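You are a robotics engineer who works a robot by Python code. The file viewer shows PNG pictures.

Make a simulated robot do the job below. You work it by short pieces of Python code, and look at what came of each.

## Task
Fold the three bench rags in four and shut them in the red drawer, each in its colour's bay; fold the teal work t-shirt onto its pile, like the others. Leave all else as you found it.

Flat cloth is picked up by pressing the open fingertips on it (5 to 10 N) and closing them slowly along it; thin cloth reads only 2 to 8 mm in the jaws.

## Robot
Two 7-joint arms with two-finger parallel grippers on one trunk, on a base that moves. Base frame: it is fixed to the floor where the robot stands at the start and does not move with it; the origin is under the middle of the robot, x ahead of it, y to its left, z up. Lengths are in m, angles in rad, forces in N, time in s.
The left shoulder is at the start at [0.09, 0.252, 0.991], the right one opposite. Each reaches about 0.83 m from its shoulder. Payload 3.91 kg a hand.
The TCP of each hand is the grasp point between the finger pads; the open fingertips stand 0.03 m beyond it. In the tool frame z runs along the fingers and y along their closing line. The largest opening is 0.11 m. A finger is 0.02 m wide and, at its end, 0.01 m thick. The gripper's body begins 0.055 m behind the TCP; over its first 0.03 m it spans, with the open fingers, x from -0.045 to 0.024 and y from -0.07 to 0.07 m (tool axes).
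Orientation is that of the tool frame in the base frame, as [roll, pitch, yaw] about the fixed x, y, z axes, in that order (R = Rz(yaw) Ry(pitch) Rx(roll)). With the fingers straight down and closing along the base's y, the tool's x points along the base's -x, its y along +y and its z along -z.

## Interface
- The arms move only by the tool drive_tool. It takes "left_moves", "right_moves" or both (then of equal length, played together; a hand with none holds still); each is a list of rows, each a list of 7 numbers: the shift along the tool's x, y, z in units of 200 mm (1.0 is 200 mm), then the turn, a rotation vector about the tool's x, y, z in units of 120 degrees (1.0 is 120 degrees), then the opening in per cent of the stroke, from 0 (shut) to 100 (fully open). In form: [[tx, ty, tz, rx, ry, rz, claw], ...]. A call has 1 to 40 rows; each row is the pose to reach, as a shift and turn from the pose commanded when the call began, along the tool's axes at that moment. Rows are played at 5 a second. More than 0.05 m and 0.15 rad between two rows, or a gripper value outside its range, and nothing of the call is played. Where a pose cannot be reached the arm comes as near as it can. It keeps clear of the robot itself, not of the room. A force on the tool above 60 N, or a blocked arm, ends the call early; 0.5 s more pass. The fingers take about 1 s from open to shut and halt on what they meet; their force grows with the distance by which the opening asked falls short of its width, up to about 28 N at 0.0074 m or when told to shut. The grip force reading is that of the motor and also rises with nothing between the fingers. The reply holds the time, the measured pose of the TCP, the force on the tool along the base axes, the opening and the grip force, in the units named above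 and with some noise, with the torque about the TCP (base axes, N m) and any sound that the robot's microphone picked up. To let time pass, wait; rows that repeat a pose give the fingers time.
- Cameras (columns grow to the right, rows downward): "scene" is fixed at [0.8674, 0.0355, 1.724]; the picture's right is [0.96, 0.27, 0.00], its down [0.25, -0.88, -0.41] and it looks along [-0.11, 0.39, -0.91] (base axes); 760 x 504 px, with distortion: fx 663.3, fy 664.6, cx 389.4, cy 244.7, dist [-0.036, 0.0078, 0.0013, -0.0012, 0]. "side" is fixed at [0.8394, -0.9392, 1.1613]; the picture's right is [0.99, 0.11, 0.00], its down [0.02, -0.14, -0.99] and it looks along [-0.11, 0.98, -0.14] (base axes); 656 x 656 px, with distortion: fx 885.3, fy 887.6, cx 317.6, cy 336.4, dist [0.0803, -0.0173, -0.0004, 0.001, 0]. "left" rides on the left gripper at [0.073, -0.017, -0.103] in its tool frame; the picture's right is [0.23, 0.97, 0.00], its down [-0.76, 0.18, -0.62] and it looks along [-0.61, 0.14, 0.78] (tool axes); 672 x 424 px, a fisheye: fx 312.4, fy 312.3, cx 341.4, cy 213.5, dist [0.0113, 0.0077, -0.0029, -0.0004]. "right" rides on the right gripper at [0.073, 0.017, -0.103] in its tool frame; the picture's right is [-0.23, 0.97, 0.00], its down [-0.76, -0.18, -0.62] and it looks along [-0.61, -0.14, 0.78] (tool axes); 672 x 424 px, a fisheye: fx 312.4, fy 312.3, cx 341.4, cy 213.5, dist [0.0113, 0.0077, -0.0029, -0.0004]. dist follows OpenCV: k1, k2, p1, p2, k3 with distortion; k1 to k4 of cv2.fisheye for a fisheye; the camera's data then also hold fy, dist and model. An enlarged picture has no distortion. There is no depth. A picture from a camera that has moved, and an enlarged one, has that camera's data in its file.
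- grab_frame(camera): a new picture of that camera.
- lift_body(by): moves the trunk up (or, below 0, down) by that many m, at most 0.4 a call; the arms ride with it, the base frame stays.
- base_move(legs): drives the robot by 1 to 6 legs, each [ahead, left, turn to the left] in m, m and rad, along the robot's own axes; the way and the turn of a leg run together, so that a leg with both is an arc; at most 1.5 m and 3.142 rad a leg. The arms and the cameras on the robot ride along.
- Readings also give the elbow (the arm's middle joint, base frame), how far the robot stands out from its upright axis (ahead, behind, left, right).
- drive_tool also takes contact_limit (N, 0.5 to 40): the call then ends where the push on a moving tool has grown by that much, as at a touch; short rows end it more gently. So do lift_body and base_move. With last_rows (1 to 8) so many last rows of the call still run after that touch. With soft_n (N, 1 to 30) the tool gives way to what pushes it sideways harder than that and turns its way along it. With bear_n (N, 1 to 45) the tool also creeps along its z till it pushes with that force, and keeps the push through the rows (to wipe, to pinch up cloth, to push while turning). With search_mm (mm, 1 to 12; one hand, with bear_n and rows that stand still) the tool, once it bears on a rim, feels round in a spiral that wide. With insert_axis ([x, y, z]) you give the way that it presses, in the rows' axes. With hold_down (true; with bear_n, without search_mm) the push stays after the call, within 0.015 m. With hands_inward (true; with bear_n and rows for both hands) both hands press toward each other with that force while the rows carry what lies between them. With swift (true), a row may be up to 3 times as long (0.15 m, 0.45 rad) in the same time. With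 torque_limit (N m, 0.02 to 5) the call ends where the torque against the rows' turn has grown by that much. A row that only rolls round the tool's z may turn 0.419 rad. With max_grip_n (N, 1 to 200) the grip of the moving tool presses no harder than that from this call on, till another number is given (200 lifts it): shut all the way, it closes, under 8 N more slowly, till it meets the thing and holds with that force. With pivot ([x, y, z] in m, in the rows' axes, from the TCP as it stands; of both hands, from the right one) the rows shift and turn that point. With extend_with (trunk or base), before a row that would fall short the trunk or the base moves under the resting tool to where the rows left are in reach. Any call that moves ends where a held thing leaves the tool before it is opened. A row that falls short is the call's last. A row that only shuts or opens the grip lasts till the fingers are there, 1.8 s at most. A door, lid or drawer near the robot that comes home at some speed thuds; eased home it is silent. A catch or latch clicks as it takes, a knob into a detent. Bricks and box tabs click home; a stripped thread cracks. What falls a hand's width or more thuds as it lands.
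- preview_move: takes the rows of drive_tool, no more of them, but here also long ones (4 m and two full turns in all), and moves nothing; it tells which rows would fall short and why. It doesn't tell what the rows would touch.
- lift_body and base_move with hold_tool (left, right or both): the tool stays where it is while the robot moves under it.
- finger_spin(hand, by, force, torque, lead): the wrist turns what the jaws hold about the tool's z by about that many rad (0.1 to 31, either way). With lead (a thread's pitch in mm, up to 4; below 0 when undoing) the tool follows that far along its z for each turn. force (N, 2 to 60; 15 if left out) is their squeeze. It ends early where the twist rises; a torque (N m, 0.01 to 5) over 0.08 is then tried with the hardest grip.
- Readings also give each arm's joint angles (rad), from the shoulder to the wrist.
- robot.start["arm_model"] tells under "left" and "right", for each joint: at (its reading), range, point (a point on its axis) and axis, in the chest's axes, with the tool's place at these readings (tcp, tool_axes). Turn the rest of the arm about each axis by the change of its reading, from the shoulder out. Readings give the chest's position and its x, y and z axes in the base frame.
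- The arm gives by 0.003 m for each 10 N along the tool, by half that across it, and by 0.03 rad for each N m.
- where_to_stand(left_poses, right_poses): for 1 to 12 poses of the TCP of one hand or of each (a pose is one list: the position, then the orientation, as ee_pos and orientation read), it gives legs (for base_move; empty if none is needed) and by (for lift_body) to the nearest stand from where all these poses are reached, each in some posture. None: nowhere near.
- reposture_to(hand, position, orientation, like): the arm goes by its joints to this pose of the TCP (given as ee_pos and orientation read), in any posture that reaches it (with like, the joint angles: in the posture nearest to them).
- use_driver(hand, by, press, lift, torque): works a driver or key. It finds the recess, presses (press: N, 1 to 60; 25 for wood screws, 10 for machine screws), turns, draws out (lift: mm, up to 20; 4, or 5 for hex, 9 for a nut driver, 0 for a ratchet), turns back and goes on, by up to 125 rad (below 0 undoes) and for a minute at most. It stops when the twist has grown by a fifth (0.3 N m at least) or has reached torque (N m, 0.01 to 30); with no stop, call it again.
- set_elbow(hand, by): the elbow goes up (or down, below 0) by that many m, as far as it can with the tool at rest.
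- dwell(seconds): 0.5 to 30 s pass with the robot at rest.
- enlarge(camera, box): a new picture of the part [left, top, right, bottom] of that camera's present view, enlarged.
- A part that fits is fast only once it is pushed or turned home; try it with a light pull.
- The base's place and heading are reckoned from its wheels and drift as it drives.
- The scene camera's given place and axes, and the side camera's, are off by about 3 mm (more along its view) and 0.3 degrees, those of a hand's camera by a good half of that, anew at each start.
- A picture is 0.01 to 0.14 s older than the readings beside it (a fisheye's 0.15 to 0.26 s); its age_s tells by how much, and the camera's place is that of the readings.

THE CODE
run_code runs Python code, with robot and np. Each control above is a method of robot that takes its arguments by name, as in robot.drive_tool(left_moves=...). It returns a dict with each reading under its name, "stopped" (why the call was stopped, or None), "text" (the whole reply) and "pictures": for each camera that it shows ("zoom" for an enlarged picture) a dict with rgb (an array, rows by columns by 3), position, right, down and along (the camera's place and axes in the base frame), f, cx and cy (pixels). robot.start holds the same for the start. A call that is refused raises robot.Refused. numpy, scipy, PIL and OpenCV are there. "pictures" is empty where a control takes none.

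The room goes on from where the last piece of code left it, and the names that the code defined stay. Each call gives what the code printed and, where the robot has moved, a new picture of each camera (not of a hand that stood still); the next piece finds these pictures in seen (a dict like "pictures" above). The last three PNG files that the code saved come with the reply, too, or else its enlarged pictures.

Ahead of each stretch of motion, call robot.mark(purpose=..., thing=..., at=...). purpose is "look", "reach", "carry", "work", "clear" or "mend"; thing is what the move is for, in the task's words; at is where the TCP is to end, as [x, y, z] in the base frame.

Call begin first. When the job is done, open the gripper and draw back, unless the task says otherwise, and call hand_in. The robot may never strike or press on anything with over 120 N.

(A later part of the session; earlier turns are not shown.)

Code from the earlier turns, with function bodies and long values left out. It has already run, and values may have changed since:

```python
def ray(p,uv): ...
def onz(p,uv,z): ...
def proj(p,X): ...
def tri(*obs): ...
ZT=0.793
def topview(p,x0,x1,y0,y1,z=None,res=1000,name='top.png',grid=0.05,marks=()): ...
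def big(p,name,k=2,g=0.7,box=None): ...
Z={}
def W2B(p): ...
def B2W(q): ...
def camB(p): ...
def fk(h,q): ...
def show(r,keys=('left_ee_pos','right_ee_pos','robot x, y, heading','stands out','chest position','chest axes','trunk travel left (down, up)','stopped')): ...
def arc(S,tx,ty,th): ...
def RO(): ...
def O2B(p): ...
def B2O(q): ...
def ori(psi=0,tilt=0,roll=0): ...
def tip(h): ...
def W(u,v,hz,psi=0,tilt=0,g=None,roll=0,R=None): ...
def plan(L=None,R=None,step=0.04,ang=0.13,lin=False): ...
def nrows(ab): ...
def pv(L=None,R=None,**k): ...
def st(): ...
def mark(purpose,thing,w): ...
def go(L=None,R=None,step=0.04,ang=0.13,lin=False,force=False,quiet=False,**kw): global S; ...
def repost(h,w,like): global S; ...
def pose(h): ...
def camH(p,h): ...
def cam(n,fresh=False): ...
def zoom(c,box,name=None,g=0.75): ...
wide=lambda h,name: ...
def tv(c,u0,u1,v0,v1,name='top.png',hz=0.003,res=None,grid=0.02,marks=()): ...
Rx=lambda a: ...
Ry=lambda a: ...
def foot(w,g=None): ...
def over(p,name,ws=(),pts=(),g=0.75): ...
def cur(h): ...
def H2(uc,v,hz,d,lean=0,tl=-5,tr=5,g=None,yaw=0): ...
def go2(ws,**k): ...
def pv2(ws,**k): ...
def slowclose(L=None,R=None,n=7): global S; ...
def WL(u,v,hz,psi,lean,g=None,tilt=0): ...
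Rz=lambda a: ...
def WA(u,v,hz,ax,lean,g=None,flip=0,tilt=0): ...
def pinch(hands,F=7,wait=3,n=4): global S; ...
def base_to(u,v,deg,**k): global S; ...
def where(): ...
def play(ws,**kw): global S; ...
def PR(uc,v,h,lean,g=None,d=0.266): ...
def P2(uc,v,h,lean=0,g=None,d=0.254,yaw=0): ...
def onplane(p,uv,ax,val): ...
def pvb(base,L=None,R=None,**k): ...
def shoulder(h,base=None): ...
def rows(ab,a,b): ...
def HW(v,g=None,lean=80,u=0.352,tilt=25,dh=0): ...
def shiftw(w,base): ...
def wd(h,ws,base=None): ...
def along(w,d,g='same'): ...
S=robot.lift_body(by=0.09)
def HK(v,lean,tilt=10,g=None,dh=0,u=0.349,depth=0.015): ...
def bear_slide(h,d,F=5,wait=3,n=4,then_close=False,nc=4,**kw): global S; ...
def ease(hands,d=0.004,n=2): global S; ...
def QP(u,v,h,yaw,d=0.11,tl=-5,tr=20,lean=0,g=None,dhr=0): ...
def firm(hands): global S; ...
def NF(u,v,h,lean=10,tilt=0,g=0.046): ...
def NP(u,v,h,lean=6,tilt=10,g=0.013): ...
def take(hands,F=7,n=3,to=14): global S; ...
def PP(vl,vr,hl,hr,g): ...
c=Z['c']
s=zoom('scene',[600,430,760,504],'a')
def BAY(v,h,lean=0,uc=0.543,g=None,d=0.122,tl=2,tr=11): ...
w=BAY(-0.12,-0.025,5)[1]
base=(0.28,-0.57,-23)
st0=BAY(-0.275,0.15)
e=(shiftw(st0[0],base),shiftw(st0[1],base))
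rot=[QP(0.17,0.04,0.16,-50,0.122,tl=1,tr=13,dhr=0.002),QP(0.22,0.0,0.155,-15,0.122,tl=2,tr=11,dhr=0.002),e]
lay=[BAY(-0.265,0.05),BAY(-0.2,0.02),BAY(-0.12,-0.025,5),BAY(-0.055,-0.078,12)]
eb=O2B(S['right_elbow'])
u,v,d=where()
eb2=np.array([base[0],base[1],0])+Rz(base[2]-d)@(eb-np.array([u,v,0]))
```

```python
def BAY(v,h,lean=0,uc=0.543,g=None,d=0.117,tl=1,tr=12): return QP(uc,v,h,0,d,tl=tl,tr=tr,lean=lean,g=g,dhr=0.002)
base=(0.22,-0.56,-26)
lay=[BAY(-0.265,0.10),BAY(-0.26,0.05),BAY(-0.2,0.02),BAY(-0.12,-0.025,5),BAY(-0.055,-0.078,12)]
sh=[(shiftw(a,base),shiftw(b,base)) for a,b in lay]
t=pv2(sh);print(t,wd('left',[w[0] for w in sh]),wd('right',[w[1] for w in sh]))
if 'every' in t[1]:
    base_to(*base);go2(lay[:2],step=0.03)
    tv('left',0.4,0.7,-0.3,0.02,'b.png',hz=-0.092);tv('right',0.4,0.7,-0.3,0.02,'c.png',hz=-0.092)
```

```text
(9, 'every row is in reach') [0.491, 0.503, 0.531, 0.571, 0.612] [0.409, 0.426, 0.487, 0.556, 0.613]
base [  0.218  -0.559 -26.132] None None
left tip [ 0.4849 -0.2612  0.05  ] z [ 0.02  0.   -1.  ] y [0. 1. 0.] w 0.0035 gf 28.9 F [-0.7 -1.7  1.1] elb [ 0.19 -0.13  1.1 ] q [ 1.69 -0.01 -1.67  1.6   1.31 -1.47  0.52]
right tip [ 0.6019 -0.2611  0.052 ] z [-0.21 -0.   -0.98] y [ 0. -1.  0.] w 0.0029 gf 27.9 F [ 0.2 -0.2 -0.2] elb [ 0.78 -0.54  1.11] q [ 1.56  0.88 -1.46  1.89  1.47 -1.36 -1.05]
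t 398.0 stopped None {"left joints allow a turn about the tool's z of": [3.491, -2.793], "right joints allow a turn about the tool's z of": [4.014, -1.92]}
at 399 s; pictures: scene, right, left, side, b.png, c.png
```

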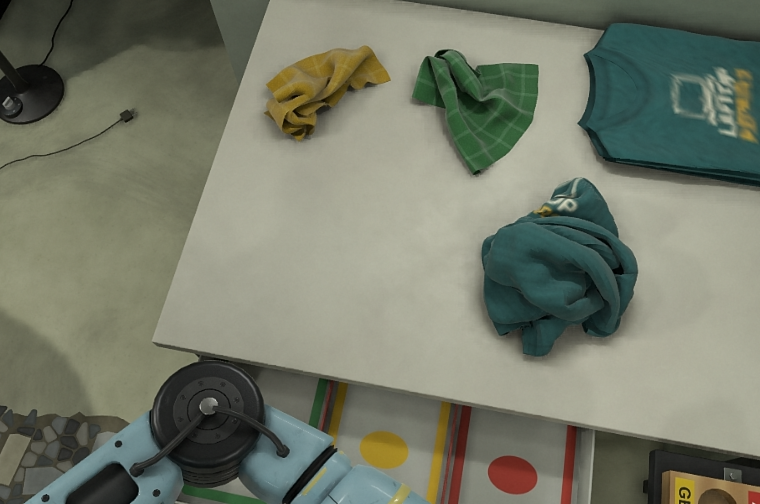

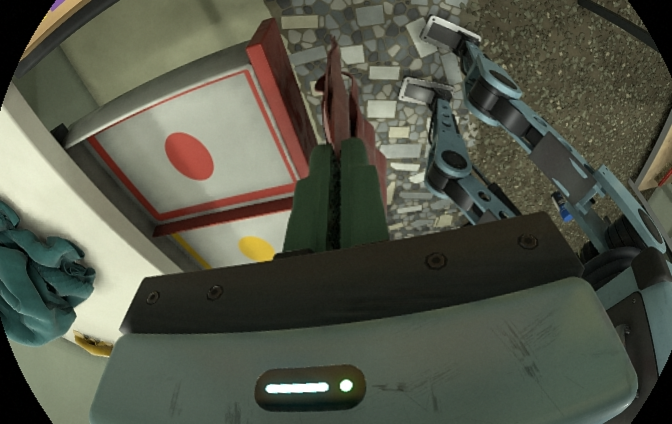

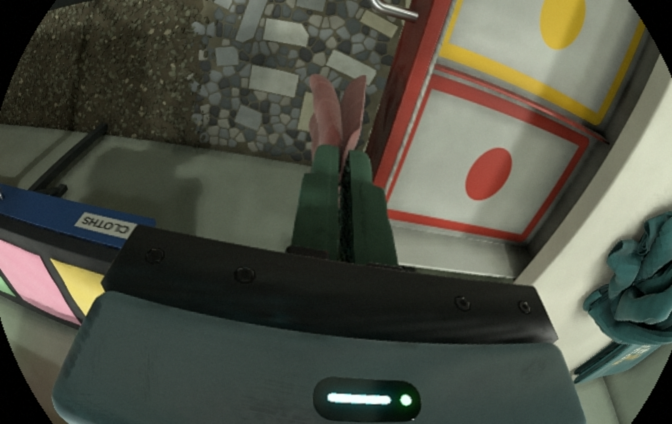

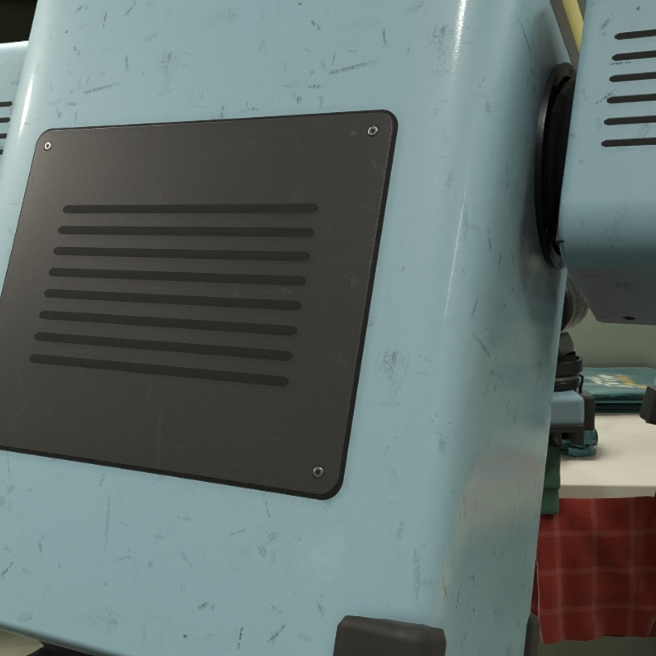

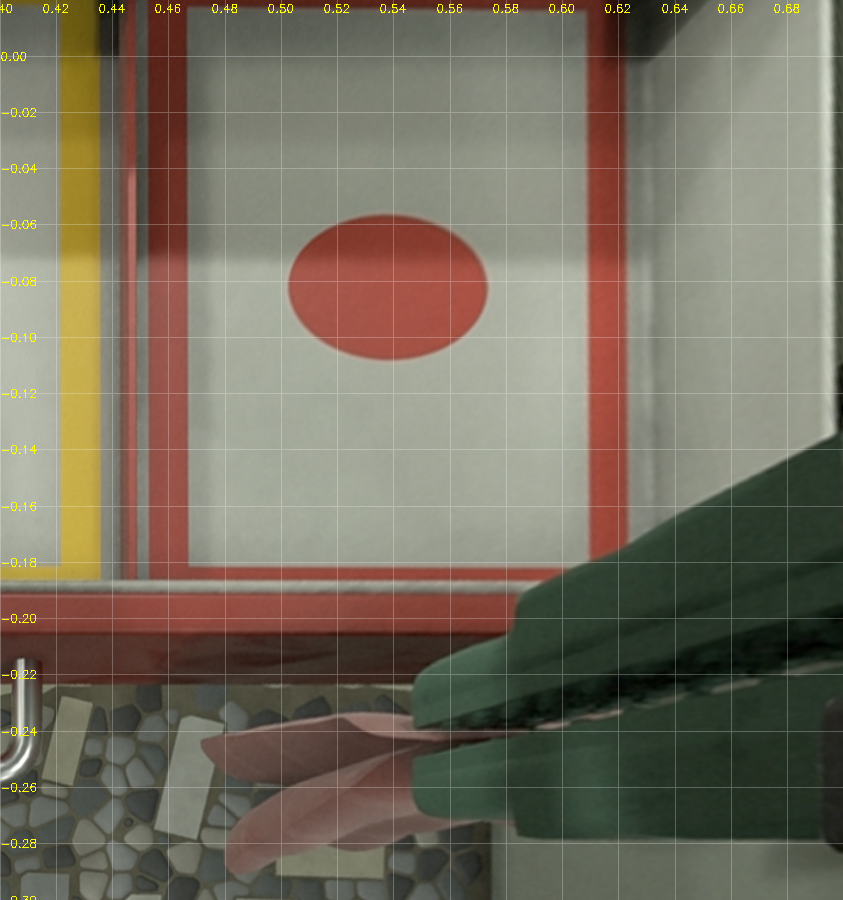

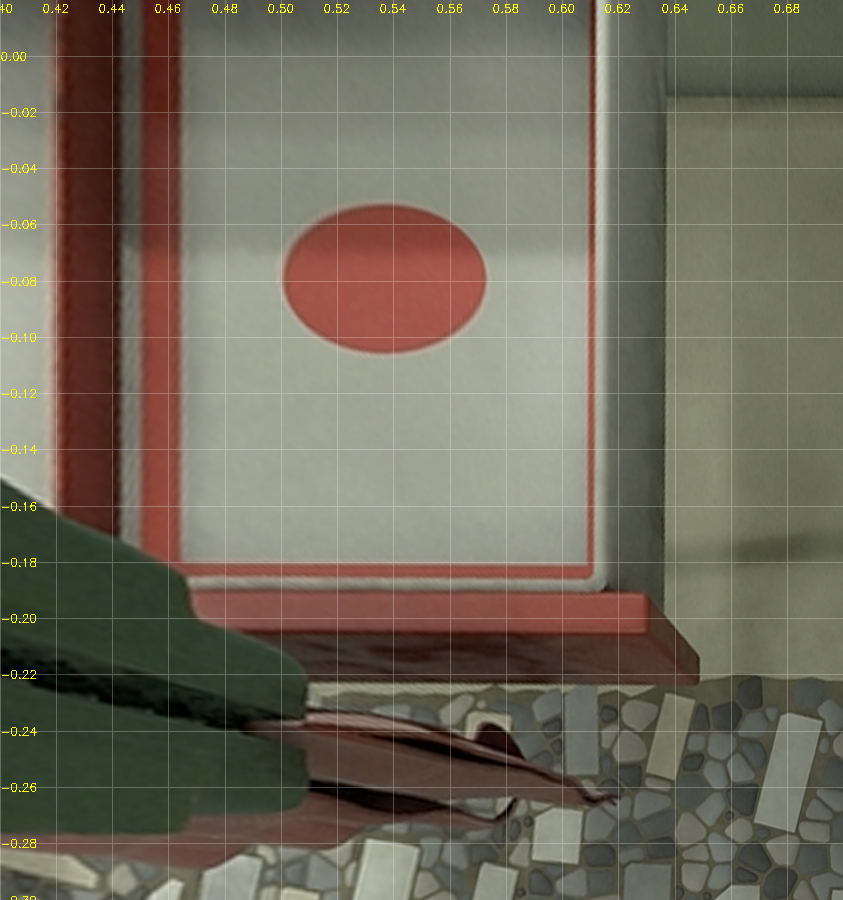

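```python
lay=[BAY(-0.21,0.035,0,0.537),BAY(-0.15,0.005,2,0.535),BAY(-0.10,-0.03,6,0.535),BAY(-0.065,-0.064,10,0.535),BAY(-0.048,-0.077,12,0.535)]
mark('carry','red rag',lay[-1][0])
go2(lay,step=[0.025,0.025,0.025,0.018,0.012])
tv('left',0.42,0.66,-0.23,0.02,'b.png',hz=-0.088);tv('right',0.42,0.66,-0.23,0.02,'c.png',hz=-0.088);
```

```text
left tip [ 0.4765 -0.0482 -0.0767] z [ 0.02  0.21 -0.98] y [0.   0.98 0.21] w 0.0035 gf 27.7 F [-0.4 -2.2  1.8] elb [ 0.18 -0.15  1.06] q [ 1.56 -0.01 -1.79  0.93  1.14 -1.15 -0.  ]
right tip [ 0.5932 -0.0477 -0.0739] z [-0.21  0.21 -0.96] y [-0.   -0.98 -0.21] w 0.0029 gf 27.9 F [ 0.1 -0.3 -0.3] elb [ 0.64 -0.39  1.04] q [ 1.45  0.23 -1.42  0.78  1.42 -1.04 -1.56]
t 402.1 stopped None {"left joints allow a turn about the tool's z of": [2.967, -3.142], "right joints allow a turn about the tool's z of": [4.538, -1.396]}
at 402 s; pictures: scene, right, left, side, b.png, c.png
```

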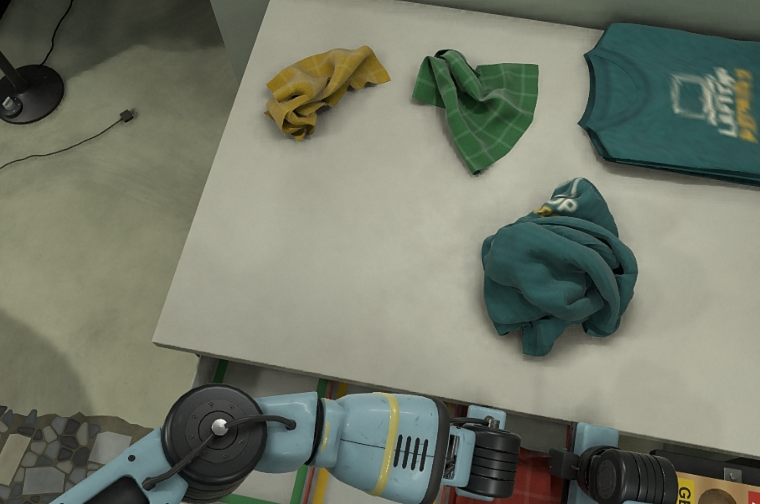

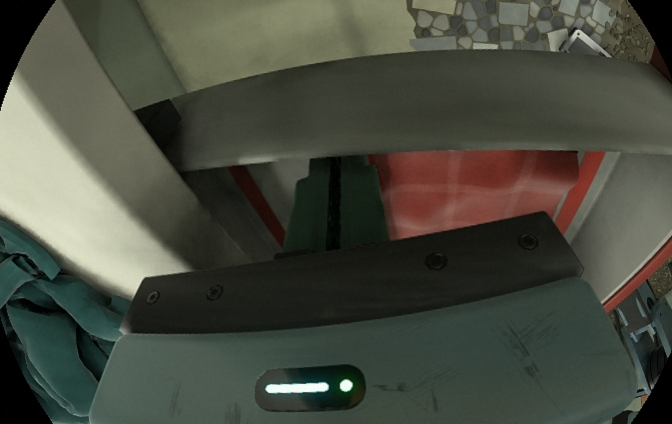

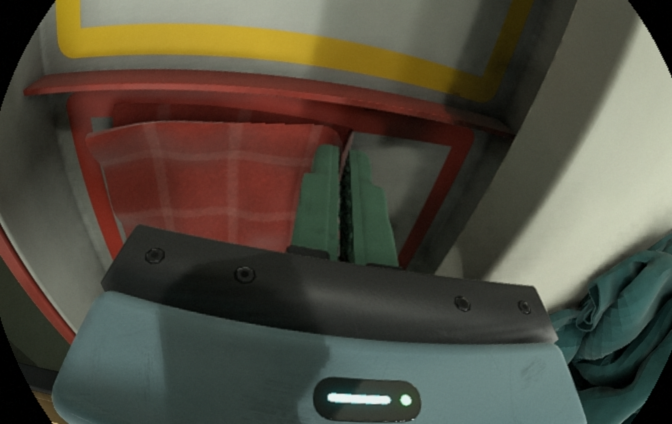

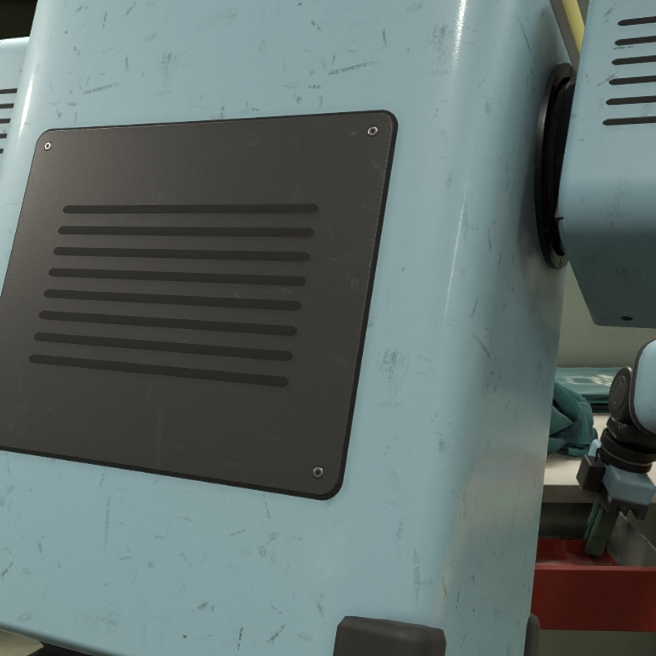

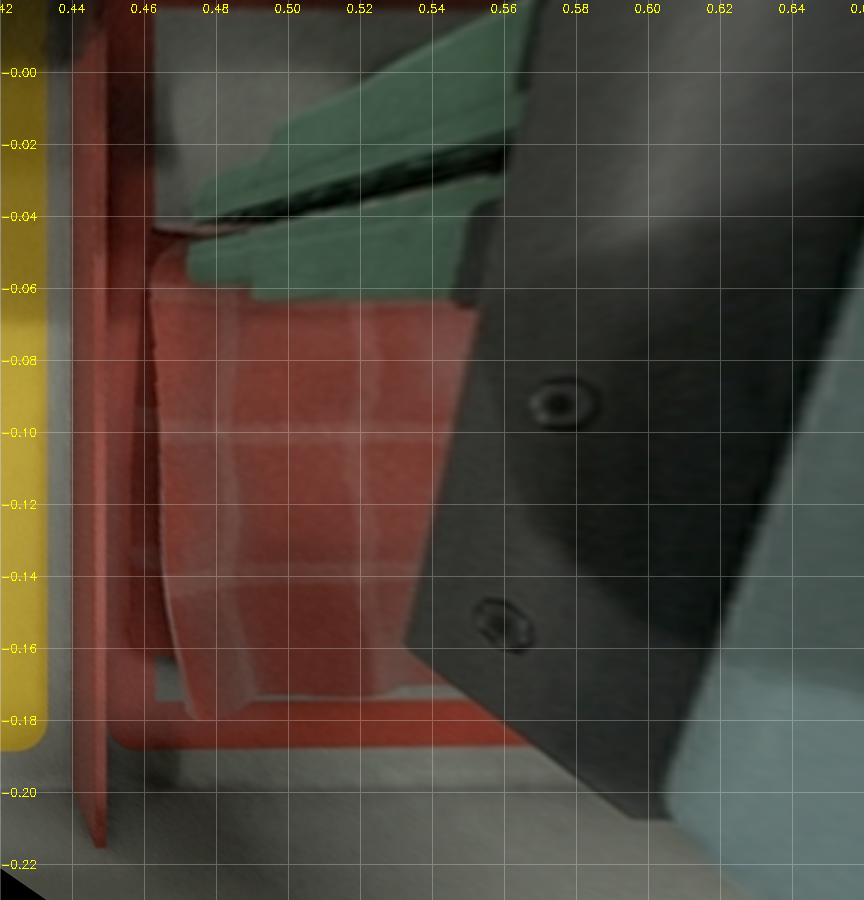

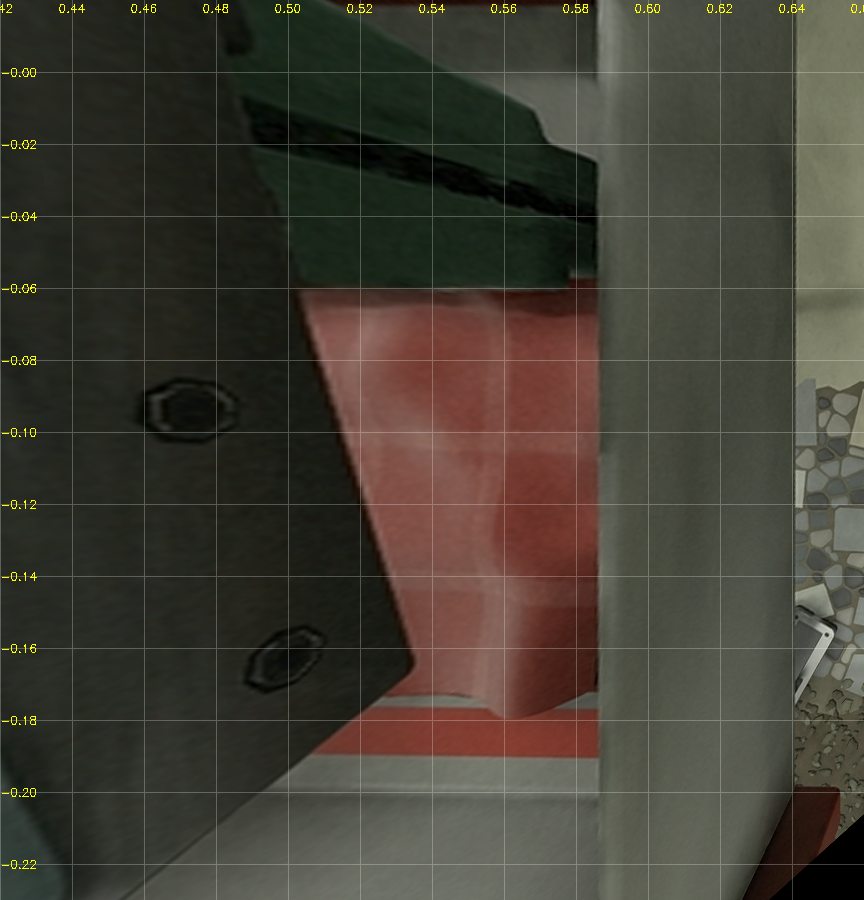

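```python
ws=[BAY(-0.047,-0.075,14,0.535,g=0.026),BAY(-0.034,-0.071,18,0.535,g=0.026),BAY(-0.04,-0.03,16,0.535,g=0.026),BAY(-0.09,0.05,8,0.53,g=0.026,d=0.14)]
mark('clear','red rag',ws[-1][0])
go2(ws,step=[0.01,0.008,0.025,0.035])
tv('left',0.42,0.66,-0.23,0.02,'b.png',hz=-0.086);tv('right',0.42,0.66,-0.23,0.02,'c.png',hz=-0.086);
```

```text
left tip [ 0.4598 -0.089   0.0502] z [ 0.02  0.14 -0.99] y [-0.    0.99  0.14] w 0.0255 gf 0.0 F [-0.4 -2.3  1.4] elb [ 0.14 -0.1   1.13] q [ 1.76  0.16 -1.7   1.4   1.28 -1.39  0.18]
right tip [ 0.5999 -0.0893  0.0515] z [-0.21  0.14 -0.97] y [ 0.   -0.99 -0.14] w 0.0258 gf 0.0 F [ 0.1 -0.3 -0.3] elb [ 0.71 -0.42  1.1 ] q [ 1.62  0.48 -1.43  1.27  1.47 -1.29 -1.29]
t 404.7 stopped None {"left joints allow a turn about the tool's z of": [3.142, -3.491], "right joints allow a turn about the tool's z of": [4.363, -1.571]}
at 405 s; pictures: scene, right, left, side, b.png, c.png
```

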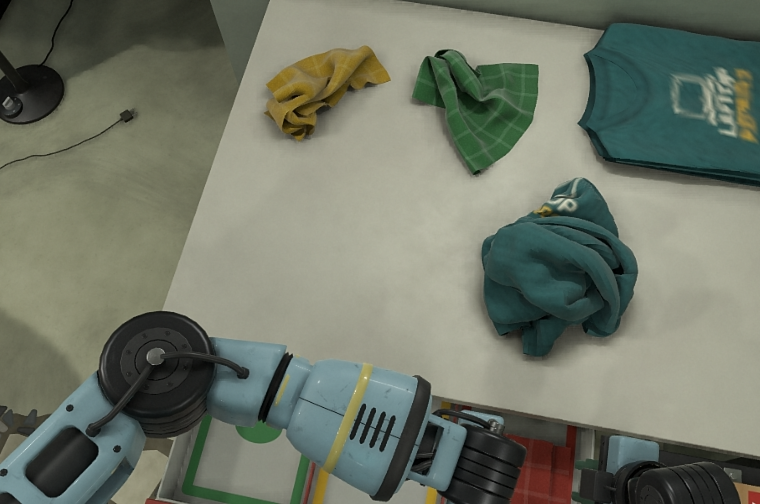

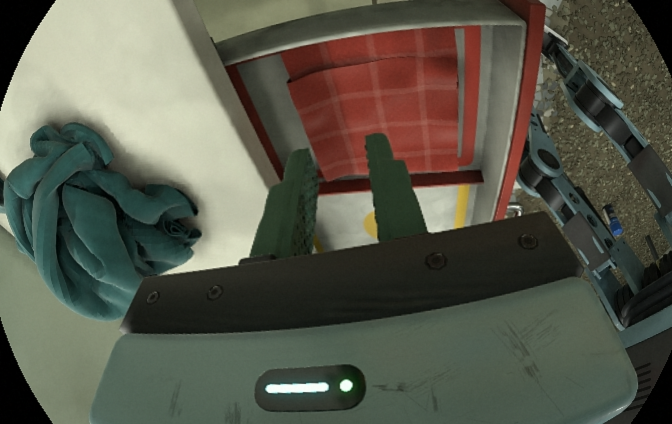

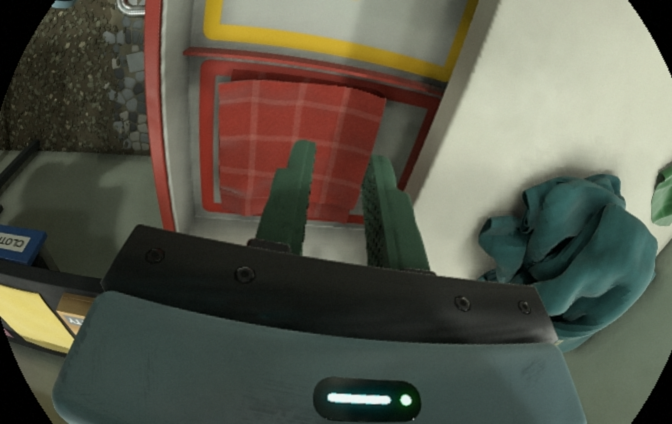

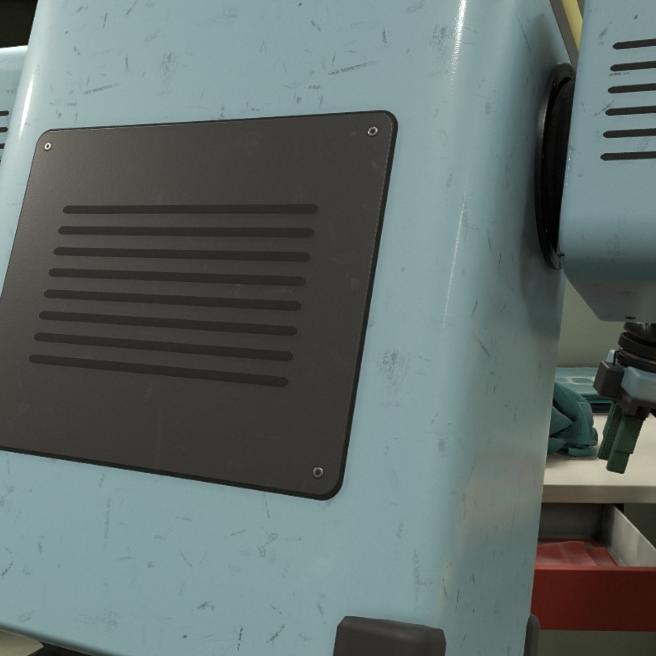

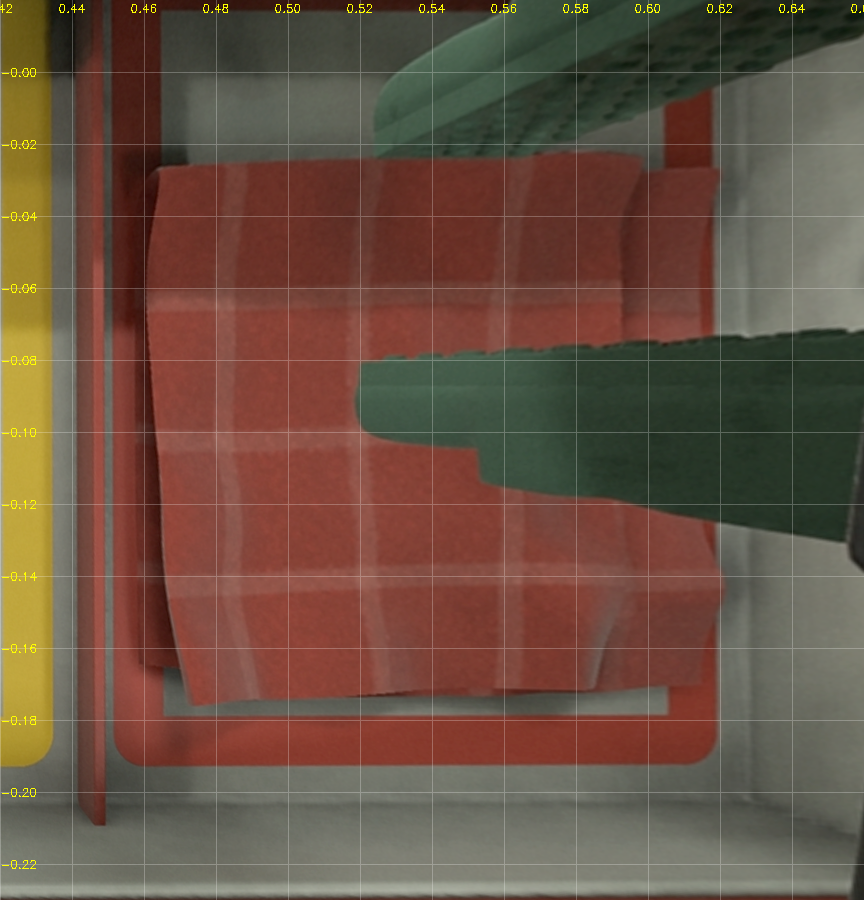

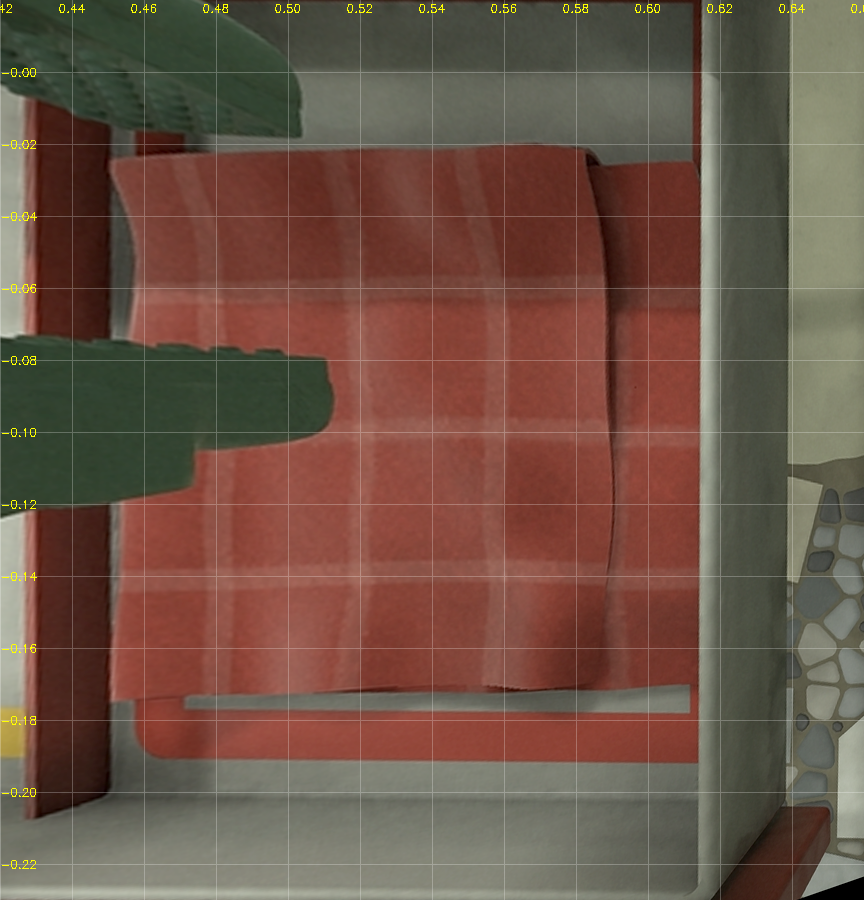

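```python
zoom('scene',[255,35,400,150],'ysc');zoom('scene',[400,40,550,185],'gsc');tv('scene',0.0,0.55,0.33,0.66,'c.png',hz=0.005,res=1800);
```

```text
at 405 s; pictures: ysc.png, gsc.png, c.png
```

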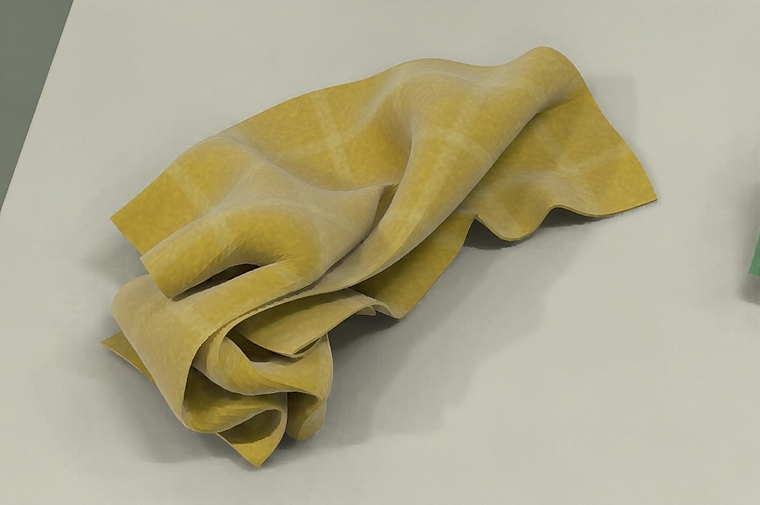

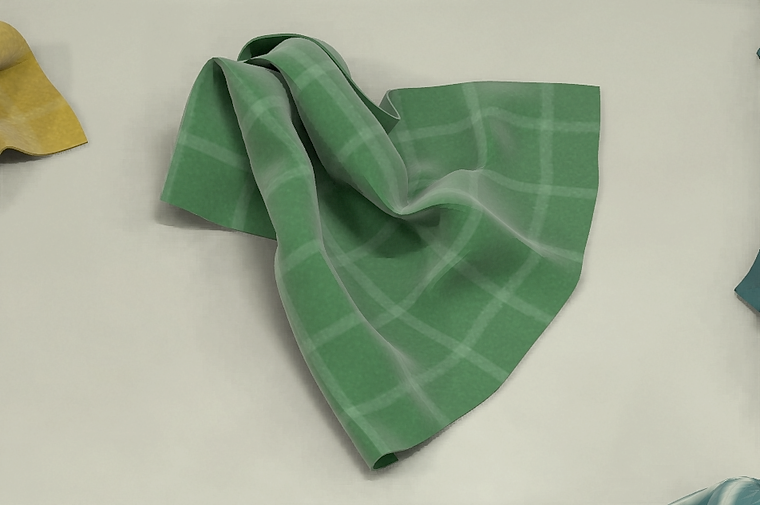

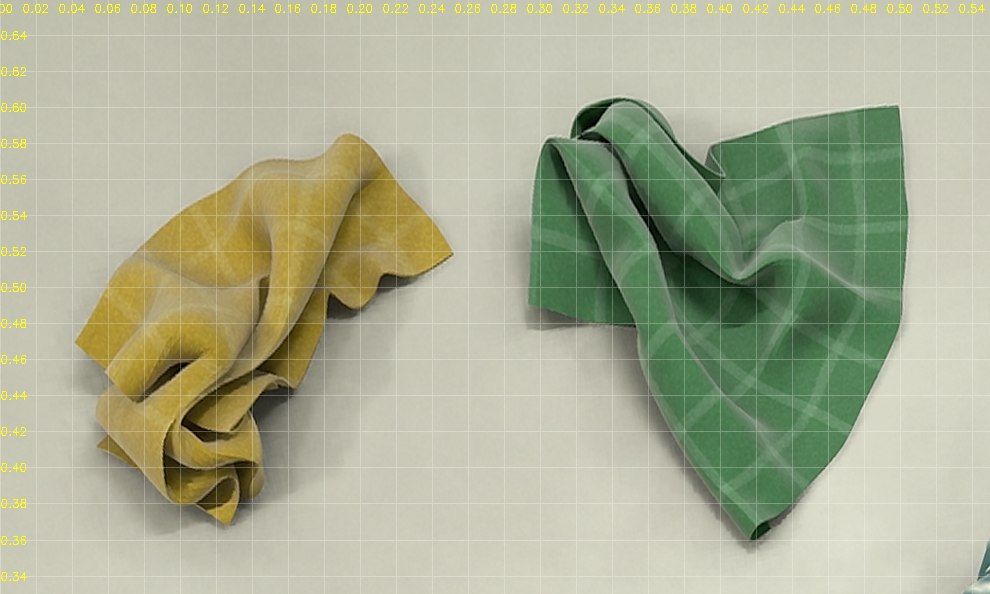

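```python
def PUSH(v,u=0.44,h=-0.063,lean=35): return WL(u,v,h,90,lean)
R=[WL(0.56,-0.2,0.05,90,15,tilt=8),WL(0.47,-0.265,0.0,90,30),PUSH(-0.255),PUSH(-0.05)]
L=[WL(0.38,-0.10,0.10,-90,5),WL(0.27,-0.06,0.13,-85,5,g=0.044),None,None]
print(pv(L,R))
mark('work','red drawer',PUSH(-0.027))
go(L,R,step=[0.04,0.04,0.025,0.025])
go(None,[PUSH(-0.018)],step=0.006,contact_limit=9)
```

```text
(18, 'every row is in reach')
left tip [ 0.2701 -0.0599  0.1295] z [ 0.    0.08 -1.  ] y [-0.08  0.99  0.08] w 0.0438 gf 0.0 F [-0.6 -1.6  1.1] elb [-0.05 -0.08  1.17] q [ 1.88  0.75 -1.63  1.95  1.41 -1.5   0.18]
right tip [ 0.4401 -0.0495 -0.0626] z [ 0.    0.57 -0.82] y [ 0.   -0.82 -0.57] w 0.0258 gf 0.1 F [-0.1 -0.8 -0.4] elb [ 0.63 -0.4   1.01] q [ 1.37  0.22 -1.63  1.4   0.5  -0.94 -0.53]
t 408.9 stopped None {"left joints allow a turn about the tool's z of": [3.142, -2.793], "right joints allow a turn about the tool's z of": [3.491, -3.316]}
STOPPED stopped in row 6 (right hand): the force on the tool changed by as much as was asked; the commanded pose now lies on the row's line, as far along as the tool got
left tip [ 0.2699 -0.06    0.1297] z [ 0.    0.08 -1.  ] y [-0.08  0.99  0.08] w 0.0438 gf 0.1 F [-0.4 -2.2  1. ] elb [-0.05 -0.08  1.17] q [ 1.88  0.75 -1.63  1.95  1.41 -1.5   0.18]
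right tip [ 0.4401 -0.0264 -0.062 ] z [-0.    0.57 -0.82] y [-0.   -0.82 -0.57] w 0.0258 gf 0.0 F [ 0.9 -3.9  2.7] elb [ 0.61 -0.39  1.01] q [ 1.38  0.16 -1.61  1.28  0.55 -0.9  -0.58]
t 410.8 stopped stopped in row 6 (right hand): the force on the tool changed by as much as was asked; the commanded pose now lies on the row's line, as far along as the tool got {"right joints allow a turn about the tool's z of": [3.316, -3.316], 'heard': 'thud', 'stopped in row 6 (right hand)': "the force on the tool changed by as much as was asked; the commanded pose now lies on the row's line, as far along as the tool got"}
at 411 s; pictures: scene, right, left, side
```

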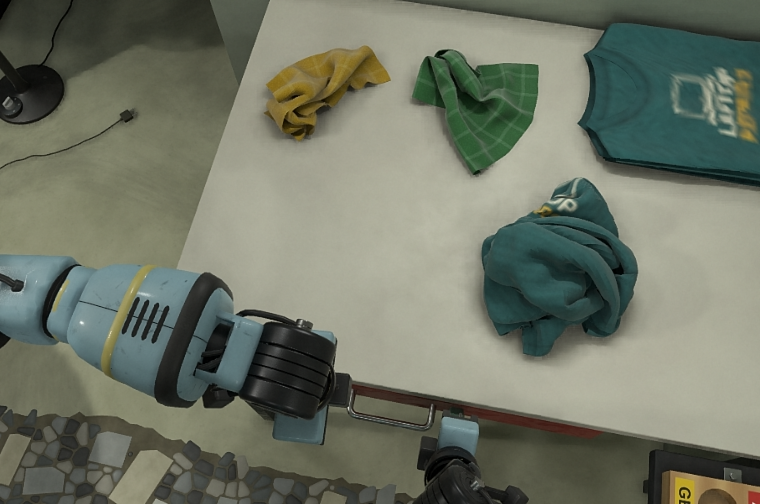

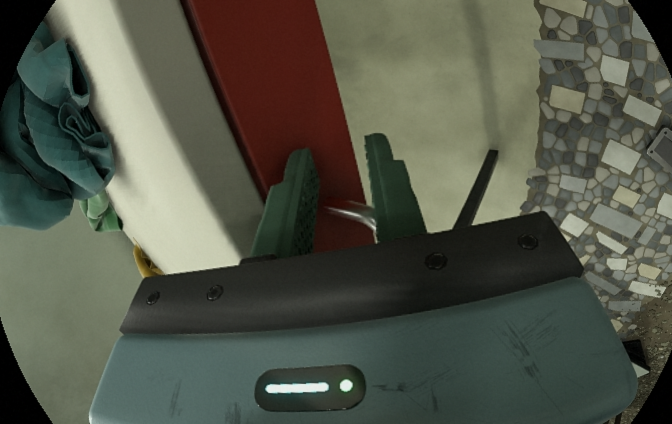

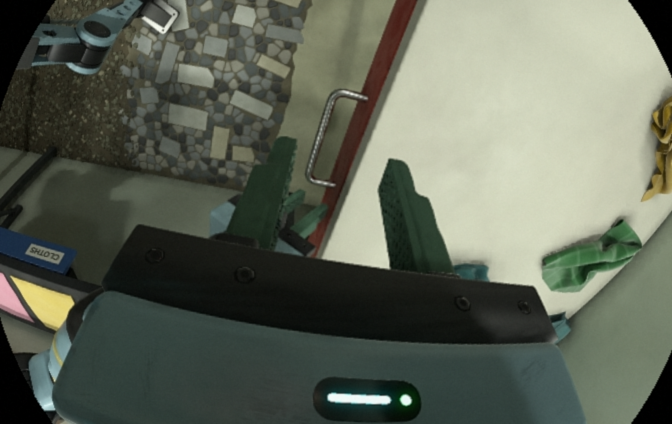

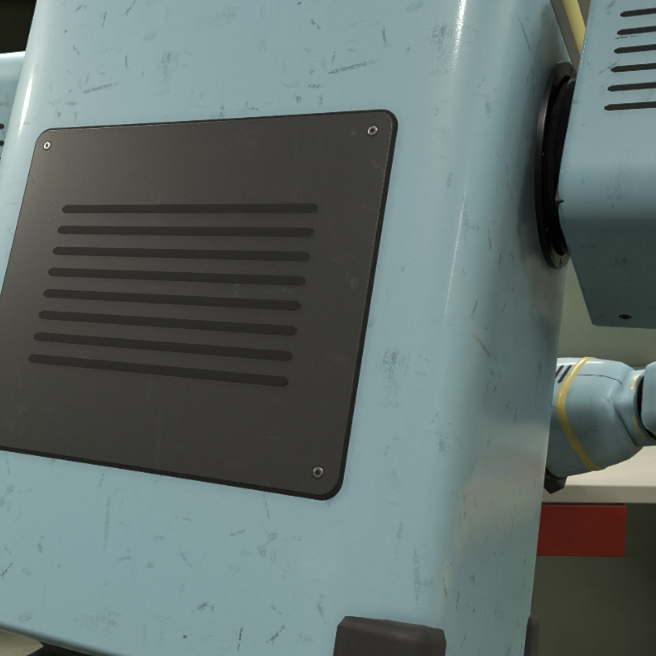

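```python
mark('reach','yellow rag',W(0.225,0.51,0.0))
go(None,[PUSH(-0.06,h=-0.04),WL(0.48,-0.085,0.06,75,20),WL(0.54,-0.07,0.17,60,8,g=0.044)],step=0.04,quiet=True)
base_to(0.16,-0.19,4);st()
```

```text
base [ 0.182 -0.223  0.797] stopped in leg 1: the robot was blocked (the scanner: something stands in the base's way); the commanded pose is now the measured one None
left tip [-0.0043  0.2383  0.1295] z [-0.04  0.07 -1.  ] y [-0.53  0.85  0.08] w 0.0438 gf 0.1 F [ 0.7 -2.   1.1] elb [-0.28  0.08  1.17] q [ 1.88  0.75 -1.63  1.95  1.41 -1.51  0.18]
right tip [0.2425 0.357  0.1682] z [-0.06  0.12 -0.99] y [-0.05 -0.99 -0.12] w 0.0438 gf 0.0 F [ 0.2 -0.3 -0.1] elb [0.5  0.15 1.13] q [ 1.73  0.3  -1.26  1.38  1.25 -1.65 -0.49]
t 420.2 stopped stopped in leg 1: the robot was blocked (the scanner: something stands in the base's way); the commanded pose is now the measured one {'stops so far': 1, 'stopped in leg 1': "the robot was blocked (the scanner: something stands in the base's way); the commanded pose is now the measured one"}
at 420 s; pictures: scene, right, left, side
```

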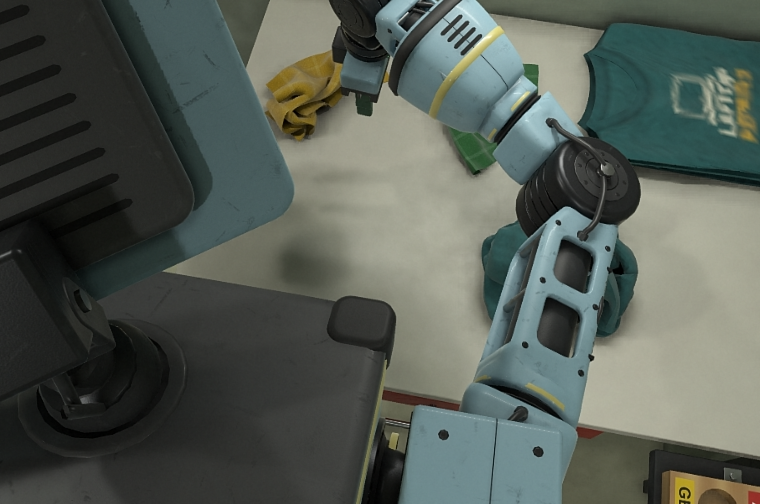

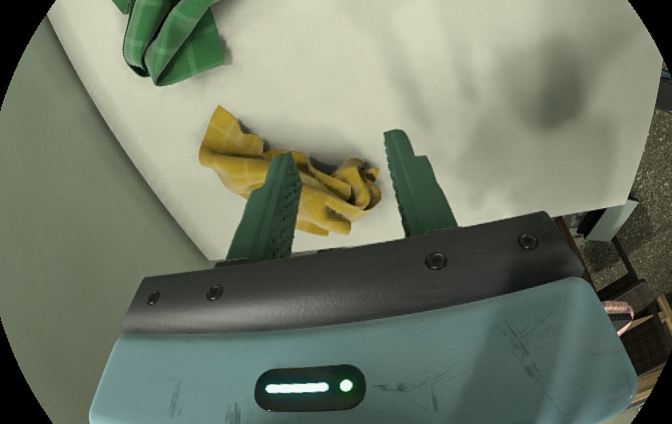

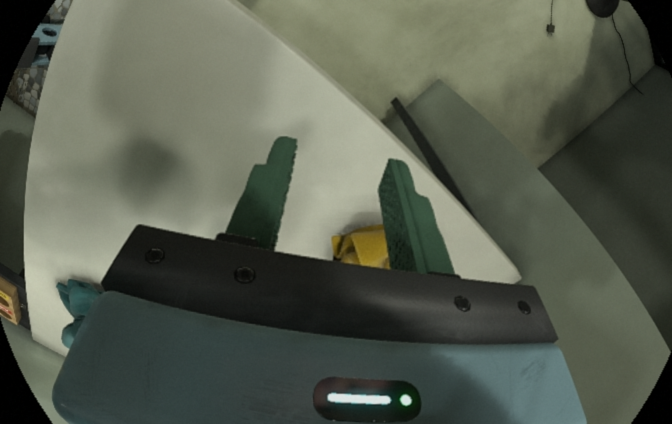

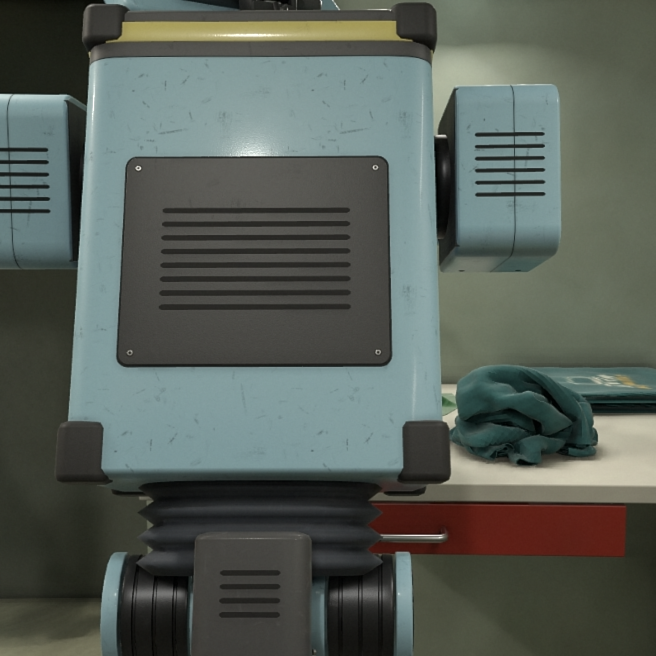

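```python
zoom('right',[180,85,400,260],'a');
```

```text
at 420 s; pictures: a.png
```

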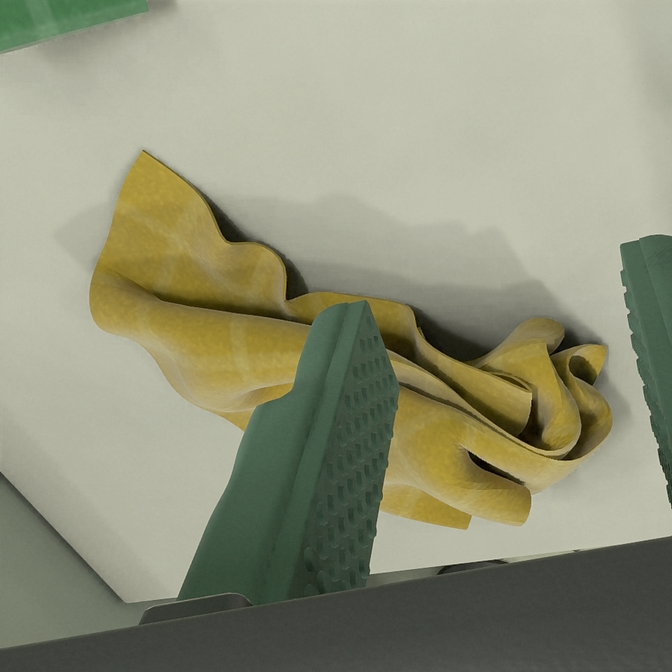

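```python
a=Z['a'];y=Z['ysc']
def T3(*obs):
    x,e=tri(*obs);return np.round([x[0],x[1],x[2]-ZT],4),e
print('C1',T3((a,(143,151)),(y,(656,200))),onz(a,(143,151),ZT+0.002).round(4),onz(y,(656,200),ZT+0.002).round(4))
print('C2',T3((a,(468,529)),(y,(110,217))))
print('pleat',T3((a,(524,525)),(y,(141,261))))
print('tip',T3((a,(606,346)),(y,(259,467))))
print('hem bump',T3((a,(92,305)),(y,(548,47))))
print('wave',T3((a,(289,299)),(y,(476,217))),T3((a,(412,307)),(y,(399,317))))
```

```text
C1 (array([0.26  , 0.4739, 0.0636]), [0.0005, 0.0005]) [0.2428 0.5156 0.795 ] [0.2514 0.5207 0.795 ]
C2 (array([0.0548, 0.445 , 0.0367]), [0.0019, 0.0019])
pleat (array([0.0815, 0.4081, 0.0643]), [0.002, 0.002])
tip (array([0.1298, 0.3632, 0.0146]), [0.0009, 0.0009])
hem bump (array([0.1991, 0.5614, 0.0272]), [0.0041, 0.0041])
wave (array([0.1928, 0.4664, 0.0444]), [0.001, 0.001]) (array([0.1695, 0.4307, 0.0253]), [0.0002, 0.0002])
at 420 s; pictures: none, as the robot has not moved
```

```python
Lh=W(0.075,0.47,0.085,-40,18,g=0.044);Rh=W(0.215,0.505,0.075,44,27,g=0.044)
print(wd('left',[Lh,W(0.09,0.49,0.0,-45,18)]),wd('right',[Rh,W(0.206,0.511,0.0,44,27)]))
L=[W(0.03,0.37,0.12,-48,10),Lh];R=[W(0.24,0.44,0.12,62,18),Rh]
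print(pv(L,R))
print(pv(L+[W(0.09,0.49,0.0,-45,18)],R+[W(0.206,0.511,0.0,44,27)]))
```

```text
[0.614, 0.658] [0.635, 0.662]
(7, 'every row is in reach')
(9, 'left hand would fall short: row 9 (row 9: the arm is stretched; short by 0.033 m and 0.035 rad; the last pose is in reach with the trunk moved by -0.05 m; with extend_with the robot looks for a place from which the rows are in reach)\nright hand would fall short: row 8, 9 (row 8: the arm is stretched; short by 0.009 m and 0.0 rad; the last pose is in reach with the trunk moved by -0.05 m; with extend_with the robot looks for a place from which the rows are in reach)')
at 420 s; pictures: scene, side
```

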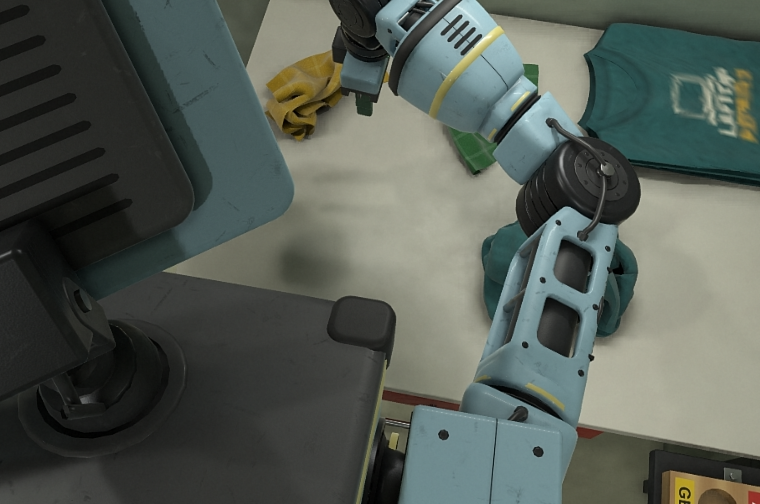

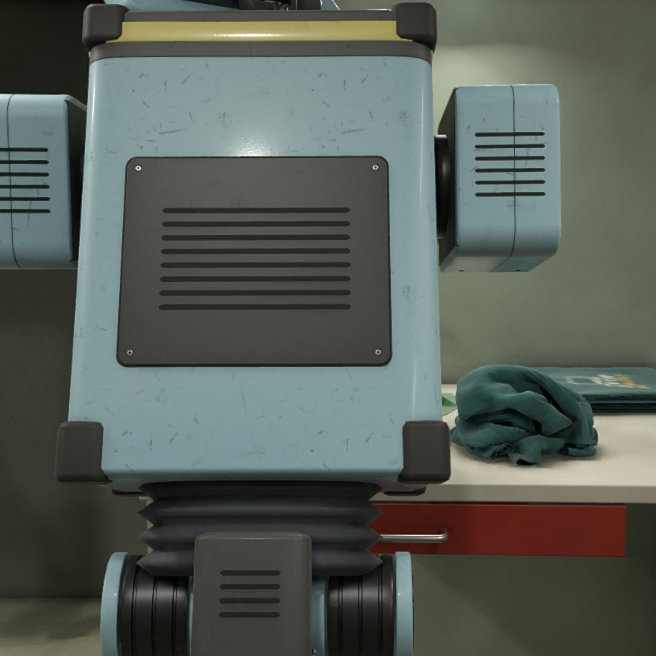

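```python
Lh=W(0.07,0.47,0.175,-40,18,g=0.044);Rh=W(0.21,0.508,0.16,44,24,g=0.044)
go([W(0.03,0.37,0.16,-48,10),Lh],[W(0.24,0.44,0.165,62,16),Rh],quiet=True)
S=robot.lift_body(by=-0.09);st()
zoom('left',[180,20,480,270],'b');zoom('right',[200,40,480,270],'a');
```

```text
left tip [0.071  0.47   0.0865] z [ 0.2   0.24 -0.95] y [-0.77  0.64  0.  ] w 0.0438 gf 0.0 F [ 0.8 -1.2  1.2] elb [-0.13  0.16  1.  ] q [ 1.77  0.22 -0.85  1.06  0.97 -1.61 -0.1 ]
right tip [0.2101 0.5082 0.0717] z [-0.29  0.29 -0.91] y [-0.72 -0.7   0.  ] w 0.0438 gf 0.0 F [-0.4  0.8 -0.5] elb [0.4  0.17 1.  ] q [ 1.75 -0.03 -0.65  0.8   0.74 -1.47 -0.25]
t 424.2 stopped None {'stops so far': 1}
at 424 s; pictures: scene, right, left, side, b.png, a.png
```

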